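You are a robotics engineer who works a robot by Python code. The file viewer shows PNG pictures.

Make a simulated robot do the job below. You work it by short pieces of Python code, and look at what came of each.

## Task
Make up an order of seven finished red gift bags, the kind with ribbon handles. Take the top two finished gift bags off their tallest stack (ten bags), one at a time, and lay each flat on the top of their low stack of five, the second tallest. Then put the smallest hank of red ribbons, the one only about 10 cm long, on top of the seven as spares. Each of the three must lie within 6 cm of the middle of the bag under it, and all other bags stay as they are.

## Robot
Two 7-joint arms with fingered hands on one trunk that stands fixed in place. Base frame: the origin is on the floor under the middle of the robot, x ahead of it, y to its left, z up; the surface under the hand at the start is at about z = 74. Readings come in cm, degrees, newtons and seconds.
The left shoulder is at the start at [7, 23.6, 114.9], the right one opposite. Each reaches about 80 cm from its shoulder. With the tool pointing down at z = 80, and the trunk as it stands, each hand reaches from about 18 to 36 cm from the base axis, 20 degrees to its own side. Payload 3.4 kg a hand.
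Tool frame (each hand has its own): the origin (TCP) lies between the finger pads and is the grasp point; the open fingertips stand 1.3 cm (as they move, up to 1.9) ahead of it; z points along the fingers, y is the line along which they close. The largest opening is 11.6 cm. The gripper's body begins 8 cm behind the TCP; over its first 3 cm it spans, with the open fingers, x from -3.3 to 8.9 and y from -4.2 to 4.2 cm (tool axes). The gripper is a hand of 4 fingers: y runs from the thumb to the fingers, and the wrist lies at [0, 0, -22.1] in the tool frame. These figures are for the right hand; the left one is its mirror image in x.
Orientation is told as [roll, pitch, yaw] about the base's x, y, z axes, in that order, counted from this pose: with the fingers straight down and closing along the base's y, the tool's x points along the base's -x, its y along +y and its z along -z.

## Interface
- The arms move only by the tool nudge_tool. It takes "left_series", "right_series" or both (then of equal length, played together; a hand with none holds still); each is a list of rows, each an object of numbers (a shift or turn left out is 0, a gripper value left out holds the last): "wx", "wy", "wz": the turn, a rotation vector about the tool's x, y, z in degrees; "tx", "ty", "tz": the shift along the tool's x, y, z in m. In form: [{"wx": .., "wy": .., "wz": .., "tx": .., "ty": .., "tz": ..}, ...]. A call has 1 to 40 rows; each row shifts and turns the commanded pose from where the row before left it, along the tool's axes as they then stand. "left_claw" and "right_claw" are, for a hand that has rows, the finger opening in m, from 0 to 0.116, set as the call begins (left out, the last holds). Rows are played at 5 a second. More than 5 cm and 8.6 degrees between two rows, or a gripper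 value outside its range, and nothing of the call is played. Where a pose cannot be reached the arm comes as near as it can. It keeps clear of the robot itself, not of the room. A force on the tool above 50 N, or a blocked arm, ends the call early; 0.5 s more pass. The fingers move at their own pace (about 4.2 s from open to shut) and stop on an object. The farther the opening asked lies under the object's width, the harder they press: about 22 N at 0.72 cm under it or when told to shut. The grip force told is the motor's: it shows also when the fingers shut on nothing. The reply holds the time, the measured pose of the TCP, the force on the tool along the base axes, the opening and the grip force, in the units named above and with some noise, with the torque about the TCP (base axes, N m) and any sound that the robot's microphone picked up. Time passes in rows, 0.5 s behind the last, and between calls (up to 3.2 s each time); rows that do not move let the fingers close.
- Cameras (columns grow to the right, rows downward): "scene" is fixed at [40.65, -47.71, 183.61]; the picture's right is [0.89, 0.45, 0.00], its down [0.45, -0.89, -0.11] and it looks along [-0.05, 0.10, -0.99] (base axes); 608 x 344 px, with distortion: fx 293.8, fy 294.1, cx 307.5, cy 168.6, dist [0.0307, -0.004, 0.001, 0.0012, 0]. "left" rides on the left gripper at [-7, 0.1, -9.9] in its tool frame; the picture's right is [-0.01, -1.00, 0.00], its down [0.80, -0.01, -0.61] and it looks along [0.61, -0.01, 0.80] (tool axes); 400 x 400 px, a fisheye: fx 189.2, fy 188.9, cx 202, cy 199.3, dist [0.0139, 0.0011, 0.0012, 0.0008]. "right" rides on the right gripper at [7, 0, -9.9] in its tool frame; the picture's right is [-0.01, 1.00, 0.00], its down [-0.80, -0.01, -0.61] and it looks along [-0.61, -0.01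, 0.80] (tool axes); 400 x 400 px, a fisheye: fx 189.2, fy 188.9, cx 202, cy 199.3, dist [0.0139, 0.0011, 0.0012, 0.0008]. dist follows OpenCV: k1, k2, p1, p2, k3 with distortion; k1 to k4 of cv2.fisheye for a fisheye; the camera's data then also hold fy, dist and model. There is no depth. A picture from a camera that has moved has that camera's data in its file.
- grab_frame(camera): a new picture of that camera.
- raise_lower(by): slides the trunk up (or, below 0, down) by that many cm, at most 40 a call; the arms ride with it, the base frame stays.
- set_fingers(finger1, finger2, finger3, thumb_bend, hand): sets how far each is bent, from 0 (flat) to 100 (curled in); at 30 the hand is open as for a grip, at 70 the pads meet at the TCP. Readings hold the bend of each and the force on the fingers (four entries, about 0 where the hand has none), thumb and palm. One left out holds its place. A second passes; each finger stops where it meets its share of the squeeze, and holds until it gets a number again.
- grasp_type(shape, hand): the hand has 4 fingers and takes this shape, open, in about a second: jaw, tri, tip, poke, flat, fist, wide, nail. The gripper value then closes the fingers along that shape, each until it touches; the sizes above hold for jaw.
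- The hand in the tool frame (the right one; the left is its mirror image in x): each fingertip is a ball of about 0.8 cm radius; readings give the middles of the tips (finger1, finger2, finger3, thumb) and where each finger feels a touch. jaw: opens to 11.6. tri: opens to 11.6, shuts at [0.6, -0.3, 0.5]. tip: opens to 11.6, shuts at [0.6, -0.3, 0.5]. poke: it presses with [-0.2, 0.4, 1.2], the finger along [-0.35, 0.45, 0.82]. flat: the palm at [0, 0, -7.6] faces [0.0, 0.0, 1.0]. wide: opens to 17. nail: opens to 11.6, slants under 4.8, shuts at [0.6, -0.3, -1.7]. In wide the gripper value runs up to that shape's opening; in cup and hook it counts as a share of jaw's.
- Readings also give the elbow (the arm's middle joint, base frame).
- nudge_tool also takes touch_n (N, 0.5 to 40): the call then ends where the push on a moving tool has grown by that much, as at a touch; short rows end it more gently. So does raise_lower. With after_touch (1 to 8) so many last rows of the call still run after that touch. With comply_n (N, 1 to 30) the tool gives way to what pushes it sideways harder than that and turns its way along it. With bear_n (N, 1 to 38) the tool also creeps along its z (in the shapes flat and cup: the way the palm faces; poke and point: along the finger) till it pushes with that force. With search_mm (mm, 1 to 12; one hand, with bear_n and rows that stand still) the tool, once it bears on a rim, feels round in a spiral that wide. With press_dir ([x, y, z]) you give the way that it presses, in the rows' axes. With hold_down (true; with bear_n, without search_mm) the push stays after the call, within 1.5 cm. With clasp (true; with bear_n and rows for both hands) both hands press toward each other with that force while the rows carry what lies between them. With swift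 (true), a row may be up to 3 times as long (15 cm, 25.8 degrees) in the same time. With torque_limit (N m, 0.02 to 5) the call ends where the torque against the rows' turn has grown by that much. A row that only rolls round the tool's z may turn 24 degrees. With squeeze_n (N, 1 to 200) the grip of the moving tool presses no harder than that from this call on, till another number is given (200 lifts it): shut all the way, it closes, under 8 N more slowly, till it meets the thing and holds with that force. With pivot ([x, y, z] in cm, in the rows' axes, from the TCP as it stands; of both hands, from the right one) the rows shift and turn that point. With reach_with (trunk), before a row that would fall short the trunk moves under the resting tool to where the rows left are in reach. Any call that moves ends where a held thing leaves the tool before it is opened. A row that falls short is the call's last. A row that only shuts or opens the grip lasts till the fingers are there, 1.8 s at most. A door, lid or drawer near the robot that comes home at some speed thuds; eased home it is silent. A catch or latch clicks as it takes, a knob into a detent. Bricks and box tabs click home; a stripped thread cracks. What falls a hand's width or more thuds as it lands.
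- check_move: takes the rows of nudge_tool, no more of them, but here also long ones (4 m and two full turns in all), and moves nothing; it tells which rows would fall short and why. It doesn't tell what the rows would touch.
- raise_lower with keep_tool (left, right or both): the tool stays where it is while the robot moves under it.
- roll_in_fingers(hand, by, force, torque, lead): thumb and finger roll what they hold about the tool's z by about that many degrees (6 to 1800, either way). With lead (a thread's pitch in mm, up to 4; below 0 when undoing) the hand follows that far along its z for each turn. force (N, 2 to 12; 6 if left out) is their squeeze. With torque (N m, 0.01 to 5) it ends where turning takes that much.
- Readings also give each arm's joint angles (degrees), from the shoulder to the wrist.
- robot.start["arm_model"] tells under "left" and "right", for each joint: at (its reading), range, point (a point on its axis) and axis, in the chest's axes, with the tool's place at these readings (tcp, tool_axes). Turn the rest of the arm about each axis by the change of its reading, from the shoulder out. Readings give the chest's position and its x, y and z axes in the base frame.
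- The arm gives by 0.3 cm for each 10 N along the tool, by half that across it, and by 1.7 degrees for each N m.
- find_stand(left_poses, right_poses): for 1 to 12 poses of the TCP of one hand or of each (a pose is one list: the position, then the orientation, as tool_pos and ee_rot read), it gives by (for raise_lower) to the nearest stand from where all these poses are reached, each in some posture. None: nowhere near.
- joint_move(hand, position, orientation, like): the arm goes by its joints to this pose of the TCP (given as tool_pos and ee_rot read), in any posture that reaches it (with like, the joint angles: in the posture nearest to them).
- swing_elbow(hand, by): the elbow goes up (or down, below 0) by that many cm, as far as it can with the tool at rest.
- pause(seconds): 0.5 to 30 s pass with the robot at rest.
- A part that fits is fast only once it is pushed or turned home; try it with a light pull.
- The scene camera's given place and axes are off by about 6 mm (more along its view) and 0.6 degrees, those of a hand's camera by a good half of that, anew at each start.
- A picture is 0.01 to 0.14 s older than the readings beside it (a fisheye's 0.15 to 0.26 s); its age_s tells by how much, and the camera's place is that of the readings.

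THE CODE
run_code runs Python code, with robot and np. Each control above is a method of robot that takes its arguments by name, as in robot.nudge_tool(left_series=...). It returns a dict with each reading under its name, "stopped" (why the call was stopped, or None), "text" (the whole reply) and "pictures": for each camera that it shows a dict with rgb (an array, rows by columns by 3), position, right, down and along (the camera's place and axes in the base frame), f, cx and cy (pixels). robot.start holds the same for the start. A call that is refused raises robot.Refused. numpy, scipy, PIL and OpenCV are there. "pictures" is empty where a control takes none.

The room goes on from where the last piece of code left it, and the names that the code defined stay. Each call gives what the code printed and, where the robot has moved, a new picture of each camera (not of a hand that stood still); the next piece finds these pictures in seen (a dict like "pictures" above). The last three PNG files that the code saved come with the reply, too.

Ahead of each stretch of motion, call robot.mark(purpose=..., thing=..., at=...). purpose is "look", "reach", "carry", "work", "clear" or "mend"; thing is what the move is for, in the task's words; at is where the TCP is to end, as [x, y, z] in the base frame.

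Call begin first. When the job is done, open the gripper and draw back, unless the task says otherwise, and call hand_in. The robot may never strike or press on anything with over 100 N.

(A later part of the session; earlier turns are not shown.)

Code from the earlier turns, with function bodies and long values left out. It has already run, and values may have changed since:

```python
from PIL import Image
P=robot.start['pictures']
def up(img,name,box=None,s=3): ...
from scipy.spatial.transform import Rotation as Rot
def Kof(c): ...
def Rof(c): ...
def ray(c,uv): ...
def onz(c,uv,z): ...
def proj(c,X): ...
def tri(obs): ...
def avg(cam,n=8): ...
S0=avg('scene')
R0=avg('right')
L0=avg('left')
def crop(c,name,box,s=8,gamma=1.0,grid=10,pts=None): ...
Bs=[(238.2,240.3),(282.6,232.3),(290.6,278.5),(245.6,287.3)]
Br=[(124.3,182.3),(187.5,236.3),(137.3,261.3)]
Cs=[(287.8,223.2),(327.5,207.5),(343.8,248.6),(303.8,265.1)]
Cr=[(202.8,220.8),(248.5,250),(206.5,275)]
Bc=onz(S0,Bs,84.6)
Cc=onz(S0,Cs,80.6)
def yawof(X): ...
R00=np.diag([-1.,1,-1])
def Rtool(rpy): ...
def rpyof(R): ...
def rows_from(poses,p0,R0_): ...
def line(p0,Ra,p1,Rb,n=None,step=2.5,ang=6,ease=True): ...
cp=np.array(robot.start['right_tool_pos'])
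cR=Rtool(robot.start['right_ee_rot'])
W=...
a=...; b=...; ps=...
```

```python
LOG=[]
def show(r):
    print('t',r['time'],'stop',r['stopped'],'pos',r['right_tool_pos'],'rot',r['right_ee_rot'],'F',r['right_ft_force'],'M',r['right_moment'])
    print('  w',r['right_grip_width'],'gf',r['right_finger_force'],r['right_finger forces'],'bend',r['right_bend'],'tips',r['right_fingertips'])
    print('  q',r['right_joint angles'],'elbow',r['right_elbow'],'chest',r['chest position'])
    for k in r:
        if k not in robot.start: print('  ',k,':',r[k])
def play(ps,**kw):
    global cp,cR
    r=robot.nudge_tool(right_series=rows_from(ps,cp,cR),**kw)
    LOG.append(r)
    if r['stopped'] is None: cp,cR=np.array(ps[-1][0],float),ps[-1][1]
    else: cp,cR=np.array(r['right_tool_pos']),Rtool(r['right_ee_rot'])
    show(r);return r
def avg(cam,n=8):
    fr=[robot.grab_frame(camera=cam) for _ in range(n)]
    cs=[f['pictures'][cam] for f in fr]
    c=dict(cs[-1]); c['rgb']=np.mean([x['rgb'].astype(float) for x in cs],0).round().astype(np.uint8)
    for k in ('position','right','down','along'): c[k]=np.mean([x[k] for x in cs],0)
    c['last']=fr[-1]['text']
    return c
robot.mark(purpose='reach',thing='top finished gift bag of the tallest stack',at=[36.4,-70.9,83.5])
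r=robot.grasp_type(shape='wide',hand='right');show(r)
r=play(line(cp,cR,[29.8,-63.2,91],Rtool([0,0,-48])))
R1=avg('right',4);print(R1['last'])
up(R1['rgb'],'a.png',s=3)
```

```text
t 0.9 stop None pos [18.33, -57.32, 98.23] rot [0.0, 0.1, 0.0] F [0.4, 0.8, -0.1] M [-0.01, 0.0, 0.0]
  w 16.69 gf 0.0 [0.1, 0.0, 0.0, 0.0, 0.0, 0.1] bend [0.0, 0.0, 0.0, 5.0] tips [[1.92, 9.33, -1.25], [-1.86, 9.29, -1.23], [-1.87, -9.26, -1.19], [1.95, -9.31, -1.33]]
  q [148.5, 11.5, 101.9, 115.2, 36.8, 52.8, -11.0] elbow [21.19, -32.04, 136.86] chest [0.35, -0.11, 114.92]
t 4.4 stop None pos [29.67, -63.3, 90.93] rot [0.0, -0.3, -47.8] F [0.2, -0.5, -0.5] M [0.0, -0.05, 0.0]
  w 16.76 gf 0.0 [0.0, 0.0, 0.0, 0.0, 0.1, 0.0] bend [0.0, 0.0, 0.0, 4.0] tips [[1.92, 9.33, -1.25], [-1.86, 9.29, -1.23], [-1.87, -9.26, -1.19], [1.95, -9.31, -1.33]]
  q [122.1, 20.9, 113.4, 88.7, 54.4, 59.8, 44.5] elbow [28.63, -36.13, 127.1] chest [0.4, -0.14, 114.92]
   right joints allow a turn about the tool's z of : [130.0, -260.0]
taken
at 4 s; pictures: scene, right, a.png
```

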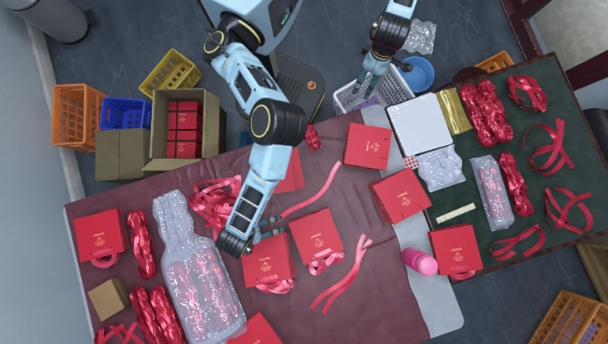

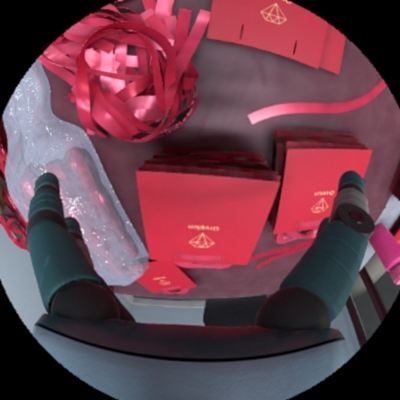

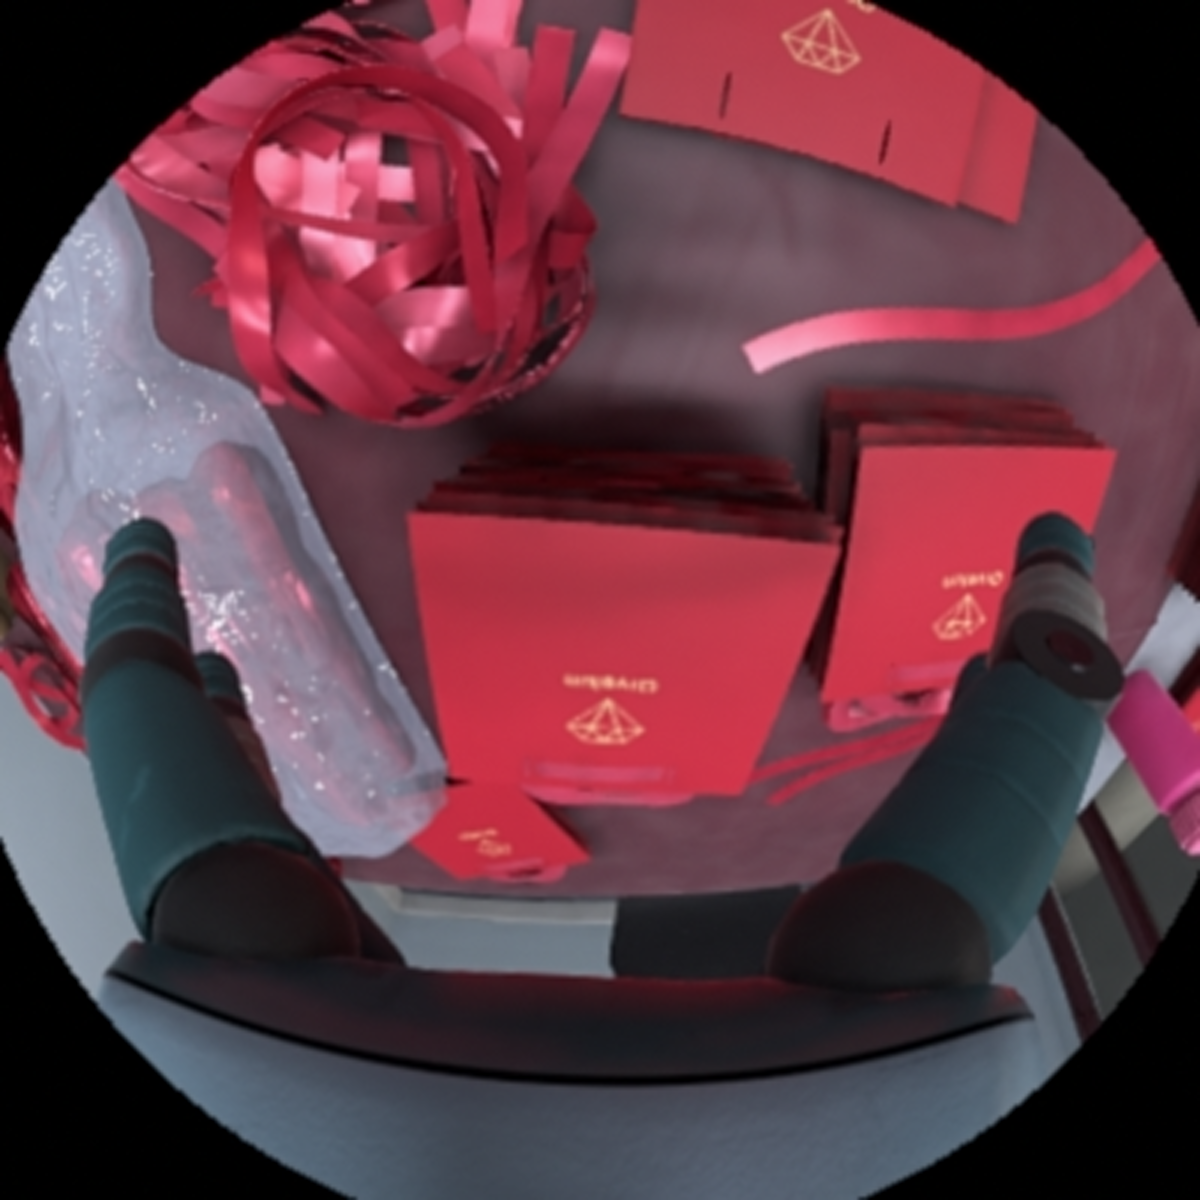

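```python
R1=avg('right',20)
crop(R1,'a.png',(125,135,205,190),16,gamma=.55,grid=5)
crop(R1,'b.png',(235,120,315,195),14,gamma=.55,grid=5)
crop(R1,'c.png',(125,120,385,290),6,gamma=.7)
```

```text
at 4 s; pictures: a.png, b.png, c.png
```

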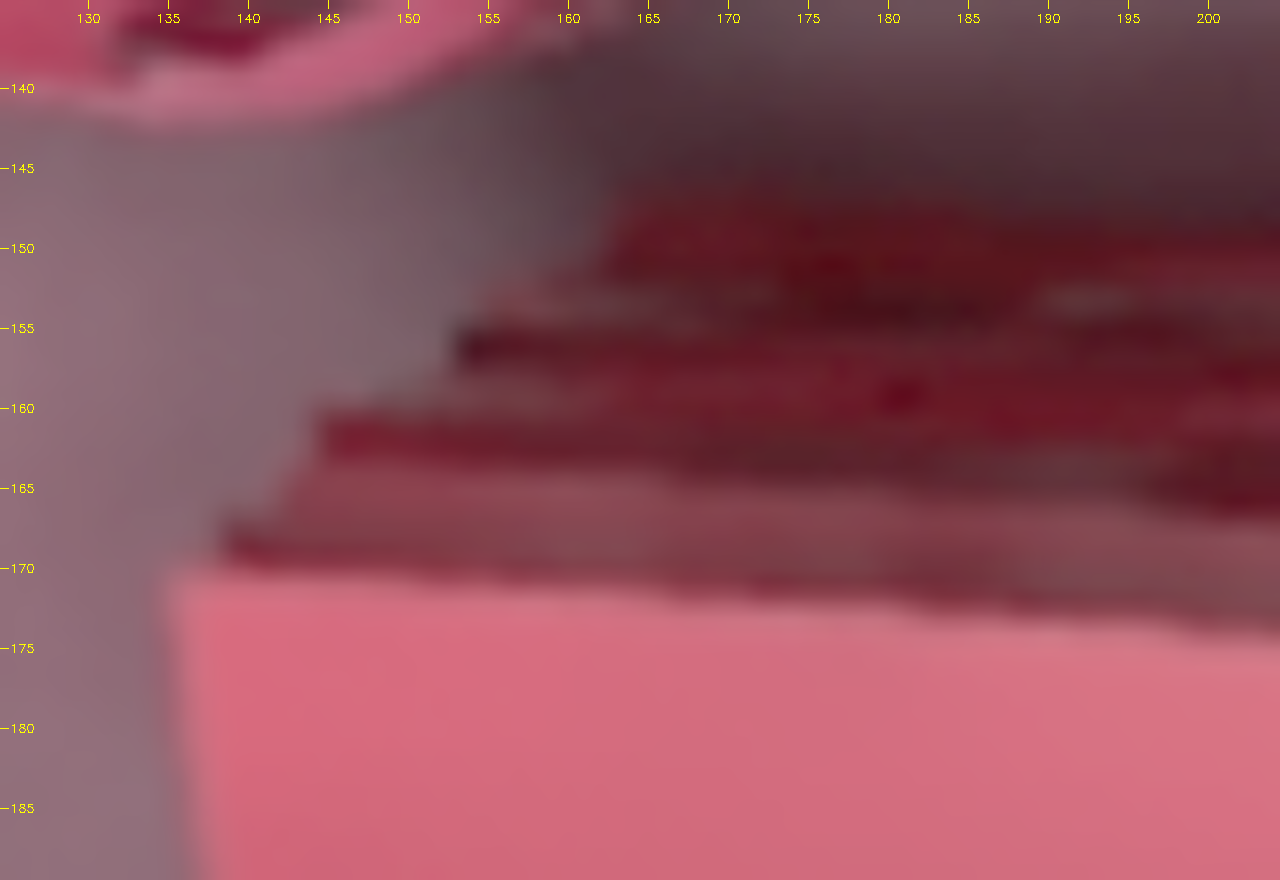

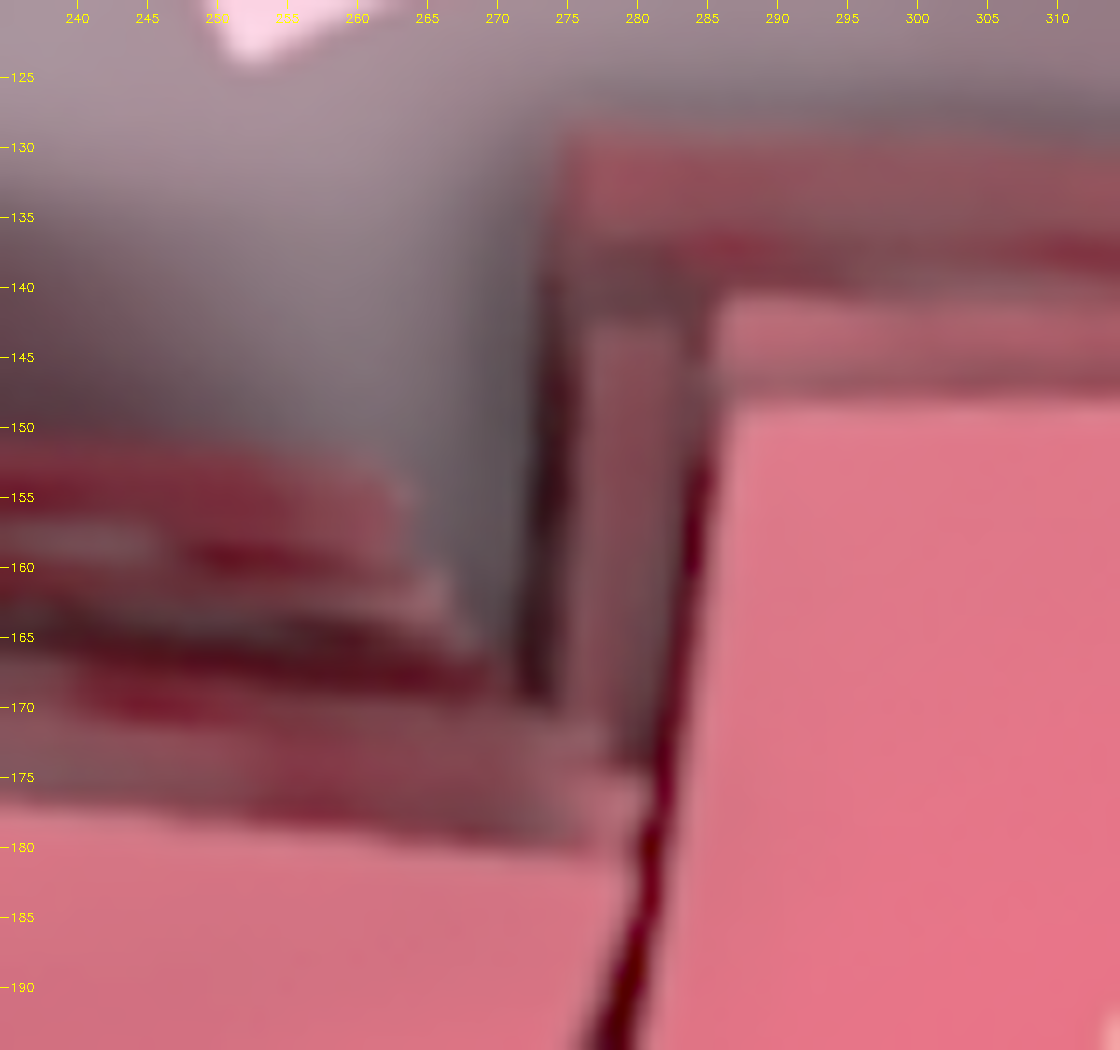

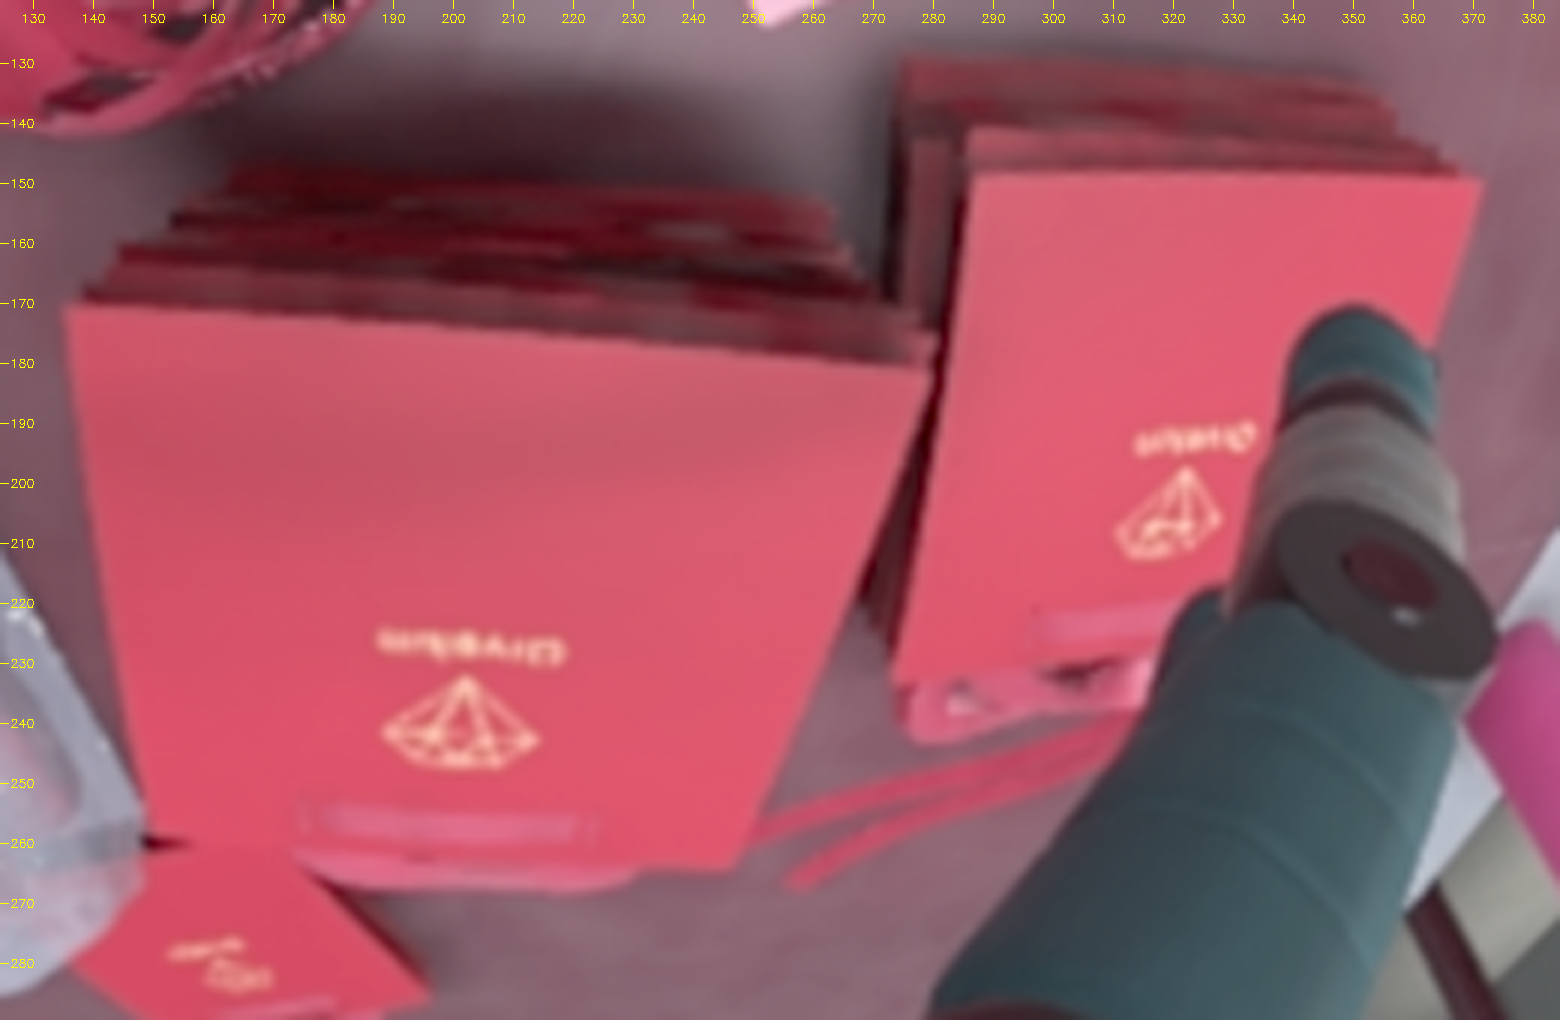

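```python
B1=[(135,170),(280.5,181.3),(246.8,264.6),(149,259)]
C1=[(286.3,148.3),(372,149),None,(272.8,233.7)]
for i in range(4):
    o=[(S0,Bs[i]),(R1,B1[i])]+([(R0,Br[i])] if i<3 else [])
    print('B',tri(o), tri(o[1:]) if i<3 else '')
for i in range(4):
    if C1[i] is None: continue
    o=[(S0,Cs[i]),(R1,C1[i])]+([(R0,Cr[i])] if i<3 else [])
    print('C',tri(o), tri(o[1:]) if i<3 else '')
print('ribbon',tri([(R0,(198,189)),(R1,(249.8,119.5))]),tri([(S0,(277.3,219.7)),(R1,(249.8,119.5))]))
for z in (83.5,84,84.5,85):
    X=onz(R1,B1,z);print(z,np.linalg.norm(X-np.roll(X,-1,0),axis=1),X.mean(0),yawof(X))
def toolcam(c):
    d=dict(c);d.update(position=np.array([7,0,-9.9]),right=np.array([-0.0075,1,0.001]),down=np.array([-.7944,-.0054,-.6073]),along=np.array([-.6073,-.0054,.7945]));return d
def ballpts(c,X,r=.8,n=24):
    d=np.array(X)-c['position'];D=np.linalg.norm(d);d/=D
    a=np.cross(d,[0,1,0.]);a/=np.linalg.norm(a);b=np.cross(d,a);t=np.linspace(0,2*np.pi,n,endpoint=False)
    return proj(c,c['position']+d+np.tan(np.arcsin(r/D))*(np.outer(np.cos(t),a)+np.outer(np.sin(t),b)))
T1=toolcam(R1);T0=toolcam(R0)
pw=np.vstack([ballpts(T1,[sx*1.9,sy*9.3,-1.25]) for sx in(1,-1) for sy in (1,-1)])
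pj=np.vstack([ballpts(T0,[sx*1.9,sy*6.6,.5]) for sx in(1,-1) for sy in (1,-1)])
crop(R1,'a.png',(10,150,390,260),4,pts=pw)
crop(R0,'b.png',(70,140,330,240),6,pts=pj)
```

```text
B (array([ 25.92, -69.43,  84.32]), [0.04, 0.2, 0.21]) (array([ 25.89, -69.41,  84.36]), [0.2, 0.2])
B (array([ 37.89, -60.24,  84.69]), [0.25, 0.35, 0.11]) (array([ 38.47, -60.19,  84.08]), [0.21, 0.21])
B (array([ 46.92, -72.29,  84.86]), [0.04, 0.23, 0.22]) (array([ 49.13, -73.46,  83.36]), [0.06, 0.06])
B (array([ 35.06, -81.29,  84.7 ]), [0.13, 0.13]) 
C (array([ 37.92, -57.34,  80.47]), [0.16, 0.3, 0.15]) (array([ 37.85, -57.27,  80.54]), [0.23, 0.23])
C (array([ 47.7 , -46.36,  80.82]), [0.18, 0.33, 0.18]) (array([ 45.9 , -47.  ,  82.23]), [0.16, 0.16])
C (array([ 49.2 , -67.33,  80.55]), [0.13, 0.13]) 
ribbon (array([ 34.03, -58.25,  74.75]), [0.23, 0.23]) (array([ 33.8 , -58.28,  75.69]), [0.27, 0.27])
83.5 [16.25 16.75 16.51 16.59] [ 37.38 -71.59  83.5 ] (np.float64(-53.57928424442397), np.float64(-53.27491856199197))
84 [15.78 16.27 16.04 16.11] [ 37.02 -71.19  84.  ] (np.float64(-53.57928424442395), np.float64(-53.274918561991974))
84.5 [15.31 15.78 15.56 15.64] [ 36.67 -70.8   84.5 ] (np.float64(-53.57928424442395), np.float64(-53.27491856199198))
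85 [14.84 15.3  15.08 15.16] [ 36.32 -70.4   85.  ] (np.float64(-53.57928424442395), np.float64(-53.27491856199198))
at 4 s; pictures: a.png, b.png
```

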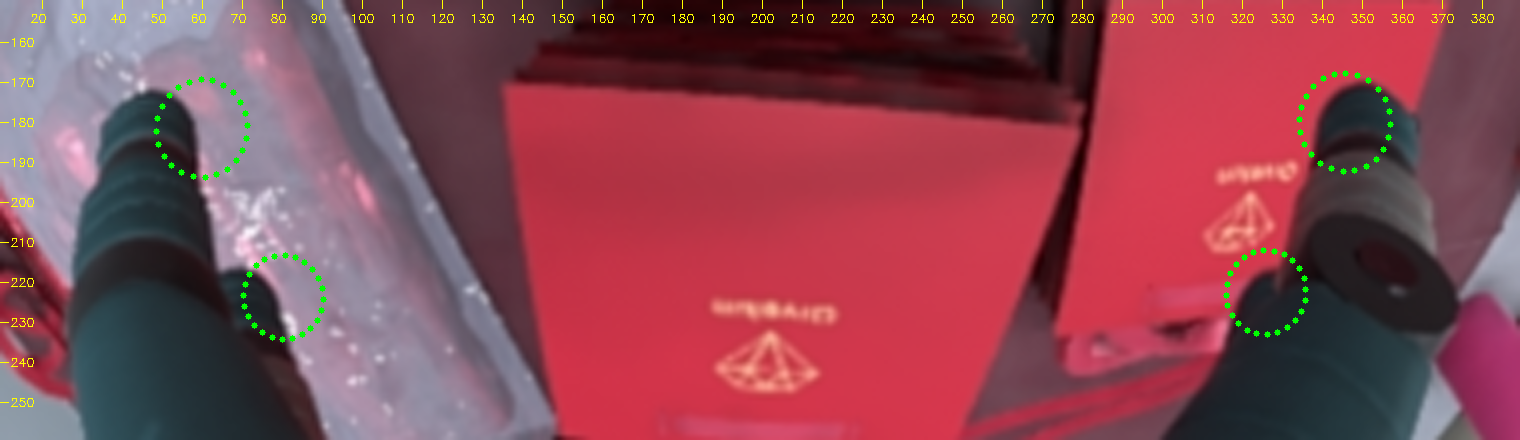

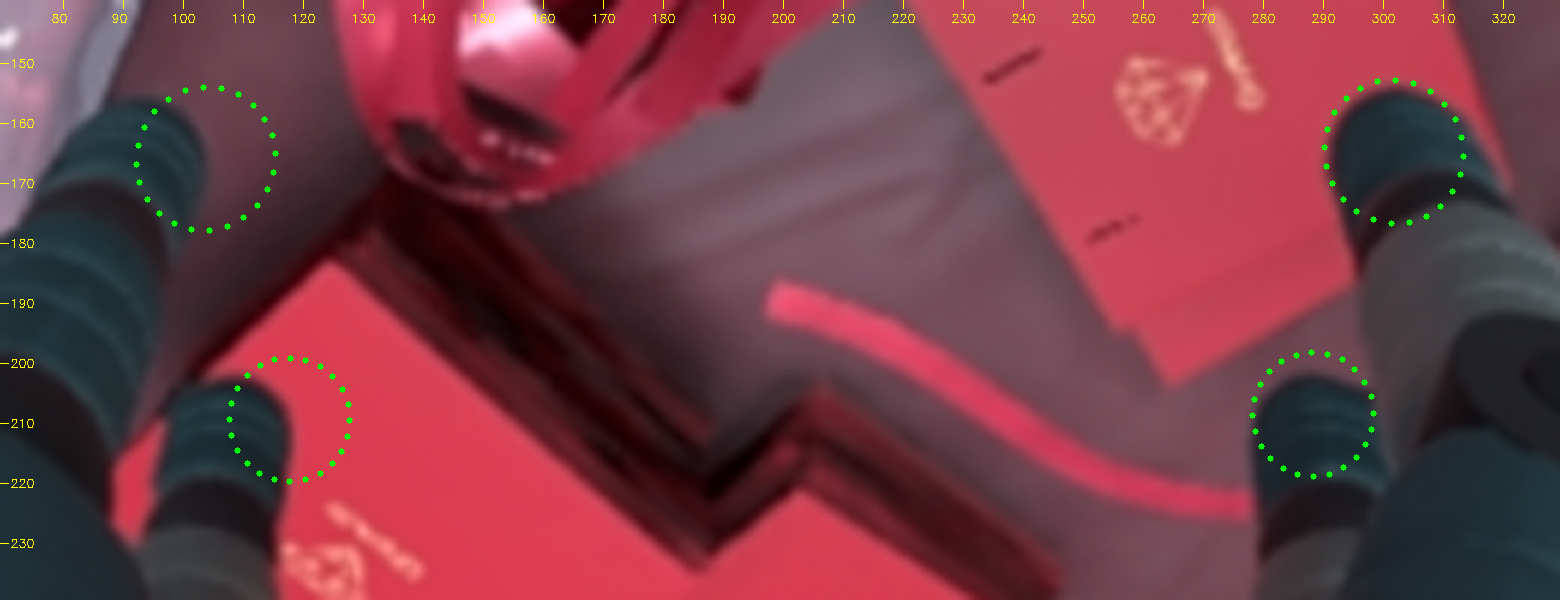

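```python
from scipy.ndimage import map_coordinates, gaussian_filter
from scipy.optimize import least_squares
def edge_radial(c,cen,angs,r0=6,r1=15):
    im=c['rgb'].astype(float);out=[]
    rr=np.arange(r0,r1,.1)
    for a in np.radians(angs):
        xs=cen[0]+rr*np.cos(a);ys=cen[1]-rr*np.sin(a)
        v=map_coordinates(im[:,:,0],[ys,xs],order=3)
        g=gaussian_filter(np.gradient(v),3);i=np.argmax(g);out.append((xs[i],ys[i]))
    return np.array(out)
tipobs=[(R0,[1.9,-6.6,.5],(92.5,167),range(-20,121,10)),(R0,[-1.9,-6.6,.5],(107.5,212),range(-10,121,10)),
(R0,[1.9,6.6,.5],(303,166),range(50,201,10)),(R0,[-1.9,6.6,.5],(288.5,212),range(50,181,10)),
(R1,[1.9,-9.3,-1.25],(47,184),range(10,141,10)),(R1,[-1.9,-9.3,-1.25],(69,227),range(10,91,10)),
(R1,[1.9,9.3,-1.25],(351,182),range(50,171,10)),(R1,[-1.9,9.3,-1.25],(329,227),range(105,171,10))]
TE=[edge_radial(c,cen,list(a)) for c,X,cen,a in tipobs]
crop(R1,'a.png',(10,150,390,260),4,pts=np.vstack(TE[4:]))
crop(R0,'b.png',(70,140,330,240),6,pts=np.vstack(TE[:4]))
# nominal camera in tool frame from the start data
Rt=Rtool(robot.start['right_ee_rot']);print(Rt.T@(P['right']['position']-robot.start['right_tool_pos']),Rt.T@Rof(P['right']))
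Rn=Rot.from_matrix(Rof(T0)).as_matrix();pn=np.array([6.99,-0.03,-9.87])
def camwith(c,pos,R):
    d=dict(c);d.update(position=pos,right=R[:,0],down=R[:,1],along=R[:,2]);return d
def tipres(x,rad):
    c=camwith(R0,pn+x[:3],Rot.from_rotvec(x[3:6],degrees=True).as_matrix()@Rn);res=[]
    for (cc,X,_,_),E in zip(tipobs,TE):
        d=ray(c,E);v=np.array(X)-c['position']
        res+=list(np.linalg.norm(np.cross(d,v),axis=1)-rad)
    return np.array(res)
f=lambda x:np.r_[tipres(x,x[6])/.05,x[:3]/.35,x[3:6]/.35,(x[6]-.8)/.05]
s=least_squares(f,np.r_[np.zeros(6),.8]);print(s.x,tipres(s.x,s.x[6]).std(),np.sqrt(np.diag(np.linalg.inv(s.jac.T@s.jac))))
print(tipres(s.x,s.x[6]))
```

```text
[ 6.98 -0.08 -9.8 ] [[-0.01 -0.79 -0.61]
 [ 1.   -0.01 -0.01]
 [ 0.   -0.61  0.79]]
[-0.28  0.49  0.84  0.31 -0.25 -0.1   0.78] 0.03512772749480811 [0.03 0.05 0.04 0.15 0.19 0.1  0.02]
[ 0.02  0.02  0.02  0.02  0.01  0.01 -0.   -0.01 -0.02 -0.03 -0.03 -0.03
 -0.04  0.17  0.02 -0.   -0.01 -0.   -0.    0.01  0.    0.    0.01  0.01
 -0.   -0.01 -0.03 -0.04  0.23 -0.03 -0.04 -0.05 -0.03 -0.01 -0.01 -0.01
 -0.    0.01  0.    0.01  0.01  0.01  0.    0.02  0.02  0.06  0.01  0.01
 -0.    0.01  0.    0.02  0.01  0.01  0.01  0.01 -0.   -0.02 -0.04 -0.
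  0.01 -0.01 -0.    0.   -0.01 -0.01 -0.02 -0.01 -0.04 -0.04 -0.05 -0.03
 -0.02 -0.02 -0.02 -0.02 -0.02 -0.01  0.01  0.02  0.03  0.03 -0.02 -0.01
 -0.01  0.01  0.02  0.02  0.    0.01 -0.01 -0.01 -0.01 -0.01  0.    0.02
  0.01 -0.   -0.03 -0.04 -0.05 -0.05]
at 4 s; pictures: a.png, b.png
```

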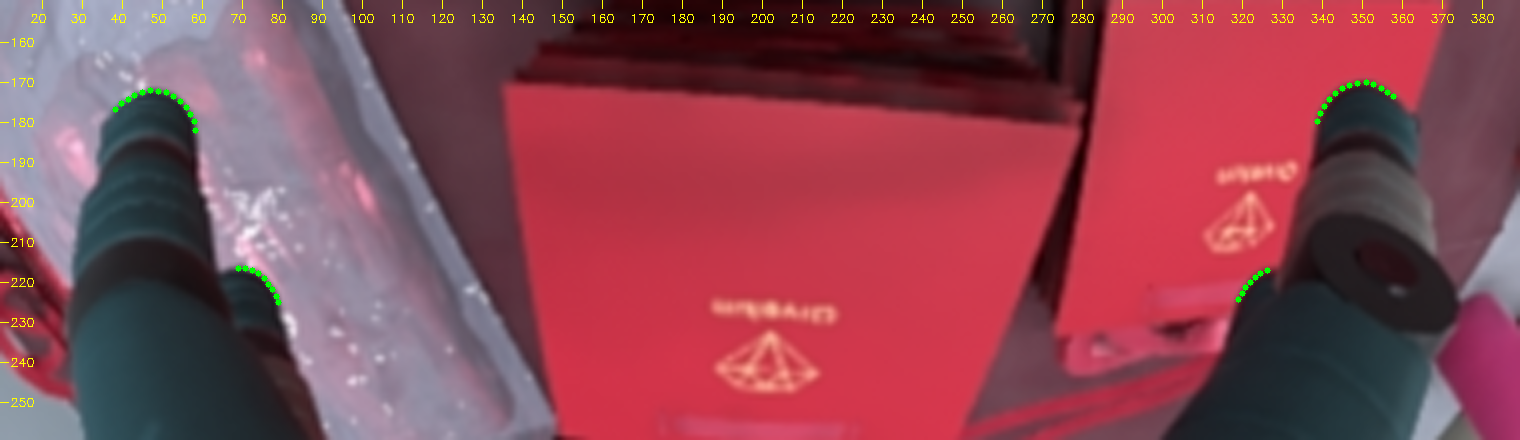

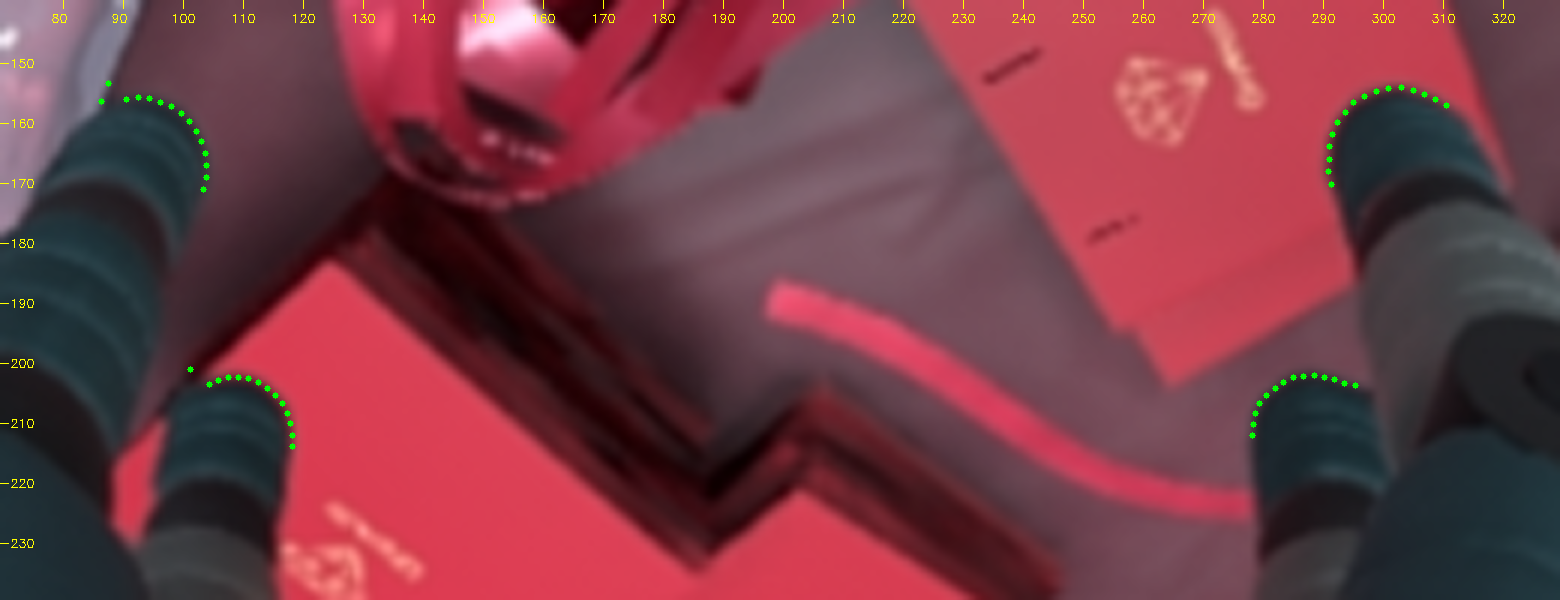

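```python
TE[0]=TE[0][:-2];TE[1]=TE[1][:-1];TE[3]=TE[3][1:]
def toolpose(c):
    Rc=Rot.from_matrix(Rof(c)).as_matrix();Rt=Rc@Rn.T;return np.array(c['position'])-Rt@pn,Rt
def fixR(c,x):
    p,Rt=toolpose(c);return camwith(c,p+Rt@(pn+x[:3]),Rt@Rot.from_rotvec(x[3:6],degrees=True).as_matrix()@Rn)
def fixS(c,x):
    return camwith(c,c['position']+x[:3],Rot.from_rotvec(x[3:6],degrees=True).as_matrix()@Rot.from_matrix(Rof(c)).as_matrix())
print(toolpose(R0)[0],rpyof(toolpose(R0)[1]),toolpose(R1)[0],rpyof(toolpose(R1)[1]))
CAM={'S0':S0,'R0':R0,'R1':R1}
OBS={}
for i in range(4):
    OBS['B%d'%i]={'S0':Bs[i],'R1':B1[i]}
    if i<3: OBS['B%d'%i]['R0']=Br[i]
    OBS['C%d'%i]={'S0':Cs[i]}
    if C1[i]: OBS['C%d'%i]['R1']=C1[i]
    if i<3: OBS['C%d'%i]['R0']=Cr[i]
OBS['rib']={'S0':(277.3,219.7),'R0':(198,189),'R1':(249.8,119.5)}
def BA():
    names=list(OBS)
    X0=np.array([tri([(CAM[k],uv) for k,uv in OBS[n].items()])[0] for n in names])
    def f(x,det=False):
        cs={k:(fixS(c,x[7:13]) if k[0]=='S' else fixR(c,x)) for k,c in CAM.items()}
        X=x[13:].reshape(-1,3);res=[]
        for n,p in zip(names,X):
            e=[(proj(cs[k],p)[0]-uv) for k,uv in OBS[n].items()]
            if det: print(n,p,np.ravel(e))
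            res+=list(np.ravel(e)/.5)
        return np.r_[res,tipres(x,x[6])/.08,x[:3]/.5,x[3:6]/.35,(x[6]-.8)/.05,x[7:10]/[.6,.6,1.2],x[10:13]/.6]
    s=least_squares(f,np.r_[np.zeros(6),.8,np.zeros(6),X0.ravel()]);f(s.x,True)
    print(s.x[:13]);print(np.sqrt(np.diag(np.linalg.inv(s.jac.T@s.jac)))[:19])
    return s.x[:6],s.x[7:13],dict(zip(names,s.x[13:].reshape(-1,3)))
xr,xs,PT=BA()
for n in 'BC':
    X=np.array([PT[n+str(i)] for i in range(4)]);print(n,np.linalg.norm(X-np.roll(X,-1,0),axis=1),X.mean(0),yawof(X))
```

```text
[ 18.35 -57.39  98.12] [-0.  0. -0.] [ 29.82 -63.13  91.01] [ -0.05  -0.21 -47.97]
B0 [ 26.4  -69.11  83.73] [ 0.05  0.29 -0.16  0.11  0.37 -0.08]
C0 [ 38.57 -57.03  79.52] [-0.03  0.04 -0.02  0.03  0.08 -0.02]
B1 [ 38.52 -59.9   83.85] [ 0.39 -0.43 -0.29 -0.01  0.05  0.29]
C1 [ 48.63 -45.81  79.63] [-0.11 -0.18 -0.04  0.29  0.24 -0.25]
B2 [ 47.62 -72.09  84.17] [ 0.06  0.06 -0.26 -0.32  0.09  0.55]
C2 [ 59.9  -56.02  80.05] [-0.02  0.06  0.05 -0.01]
B3 [ 35.5  -81.13  84.19] [-0.51  0.02  0.25 -0.01]
C3 [ 49.97 -67.22  79.68] [-0.04  0.05  0.03 -0.02]
rib [ 34.51 -58.07  74.12] [ 0.3   0.04 -0.03  0.24 -0.19 -0.17]
[-0.25  0.44  0.83  0.17 -0.38 -0.16  0.77  0.12  0.26  1.12  0.22 -0.32
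 -0.21]
[0.03 0.05 0.04 0.13 0.15 0.1  0.02 0.52 0.52 0.85 0.29 0.29 0.29 0.06
 0.11 0.17 0.2  0.07 0.31]
B [15.23 15.22 15.12 15.09] [ 37.01 -70.56  83.99] (np.float64(-53.0151993606619), np.float64(-53.05054519102249))
C [15.07 15.21 14.97 15.29] [ 49.27 -56.52  79.72] (np.float64(-41.69393600337139), np.float64(-41.97416435128445))
at 4 s; pictures: none, as the robot has not moved
```

```python
robot.mark(purpose='reach',thing='top finished gift bag of the tallest stack',at=[37.0,-70.5,85.3])
r=play(line(cp,cR,[37.0,-70.5,85.3],Rtool([0,0,-53])))
R2=avg('right',16);print(toolpose(R2)[0],rpyof(toolpose(R2)[1]))
crop(R2,'a.png',(0,0,400,400),3,grid=20,pts=proj(fixR(R2,xr),[PT['B%d'%i] for i in range(4)]))
```

```text
t 6.3 stop None pos [36.96, -70.61, 85.3] rot [-0.2, 0.3, -52.8] F [-0.6, 1.7, -0.5] M [0.0, -0.01, 0.01]
  w 16.76 gf 0.0 [0.0, 0.1, 0.1, 0.0, 0.1, 0.0] bend [0.0, 0.0, 0.0, 4.0] tips [[1.92, 9.33, -1.25], [-1.86, 9.29, -1.23], [-1.87, -9.26, -1.19], [1.95, -9.31, -1.33]]
  q [98.5, 39.9, 122.8, 42.2, 55.5, 70.7, 68.8] elbow [26.56, -43.03, 116.23] chest [0.38, -0.26, 114.89]
   right joints allow a turn about the tool's z of : [100.0, -250.0]
[ 37.05 -70.49  85.35] [ -0.19   0.19 -52.98]
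at 6 s; pictures: scene, right, a.png
```

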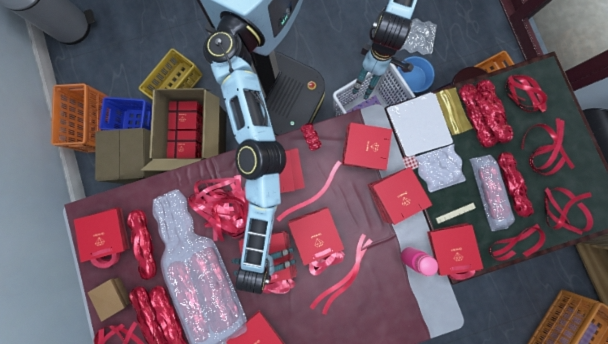

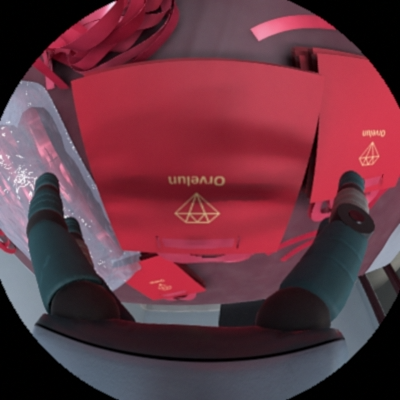

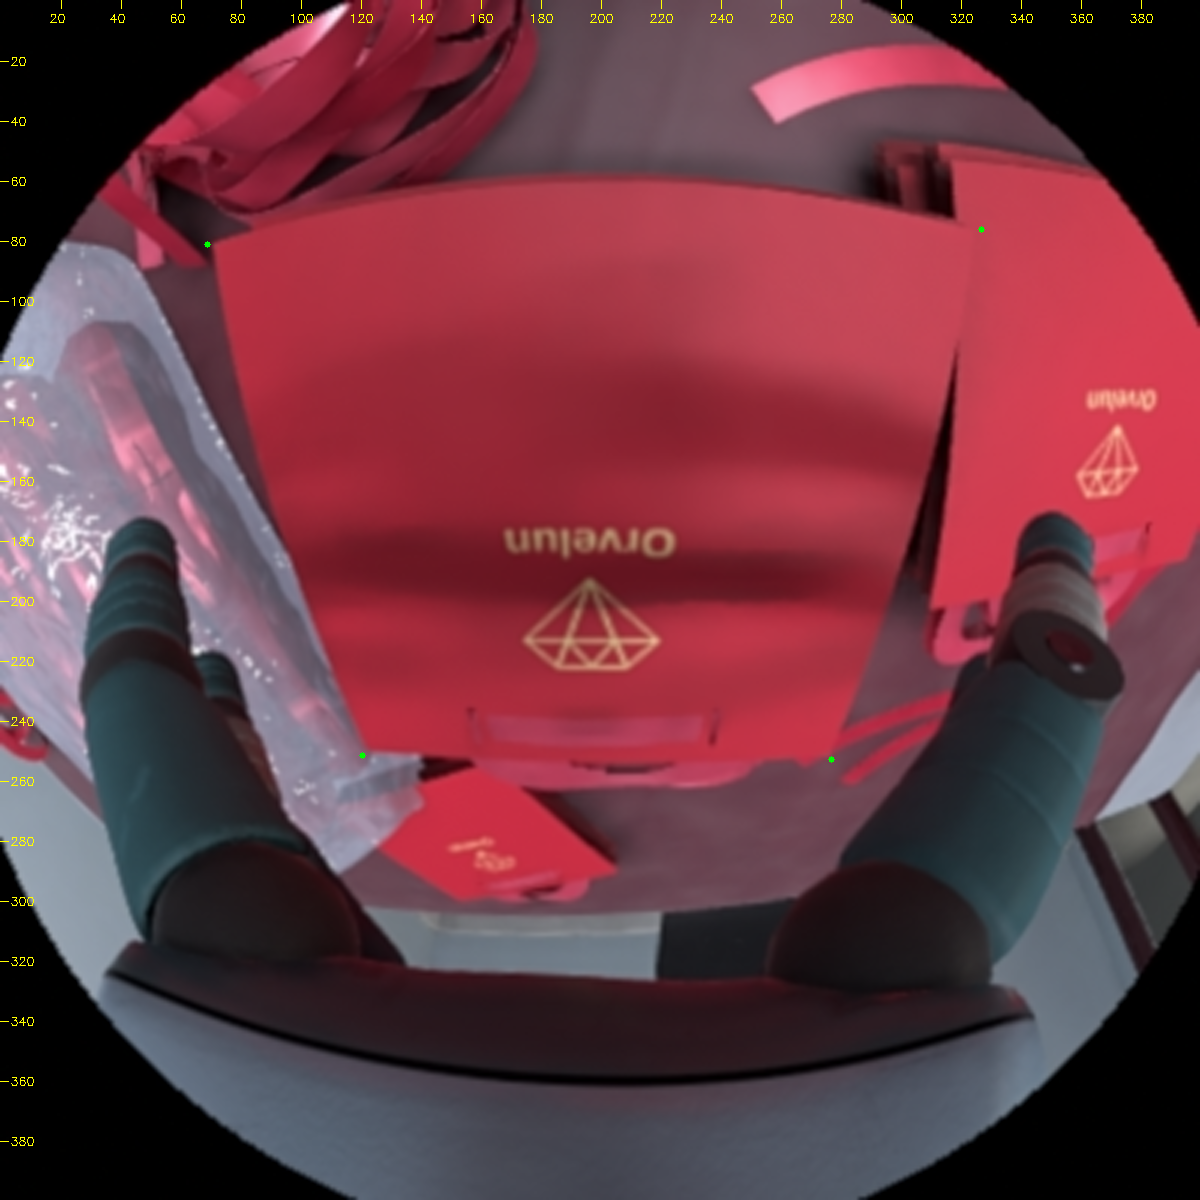

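```python
def multi(items,name,h=10,s=16,gamma=.8,cols=4):
    tiles=[]
    for c,(u,v) in items:
        u=int(round(u));v=int(round(v))
        x0=max(0,u-h);y0=max(0,v-h)
        sub=c['rgb'][y0:y0+2*h,x0:x0+2*h].astype(float)
        lo=sub.min((0,1));hi=sub.max((0,1));cc=dict(c);im=c['rgb'].astype(float);cc['rgb']=np.clip((im-lo)/np.maximum(hi-lo,25)*235+10,0,255)
        crop(cc,'tmp.jpg',(x0,y0,x0+2*h,y0+2*h),s,gamma=1,grid=5)
        t=np.zeros((2*h*s+4,2*h*s+4,3),np.uint8);a=np.array(Image.open('tmp.jpg'));t[:a.shape[0],:a.shape[1]]=a;tiles.append(t)
    while len(tiles)%cols: tiles.append(np.zeros_like(tiles[0]))
    Image.fromarray(np.vstack([np.hstack(tiles[i:i+cols]) for i in range(0,len(tiles),cols)])).save(name)
multi([(R2,p) for p in [(70,81),(325,76),(121,249),(277,251),(316,53),(309,203),(250,29),(258,40),(196,192),(174,213),(219,213),(372,142)]],'a.png')
multi([(R1,p) for p in [(135,170),(280,181),(149,259),(247,264),(286,148),(273,233),(248,115),(252,124),(202,232),(188,241),(214,242),(322,198)]],'b.png')
```

```text
at 6 s; pictures: a.png, b.png
```

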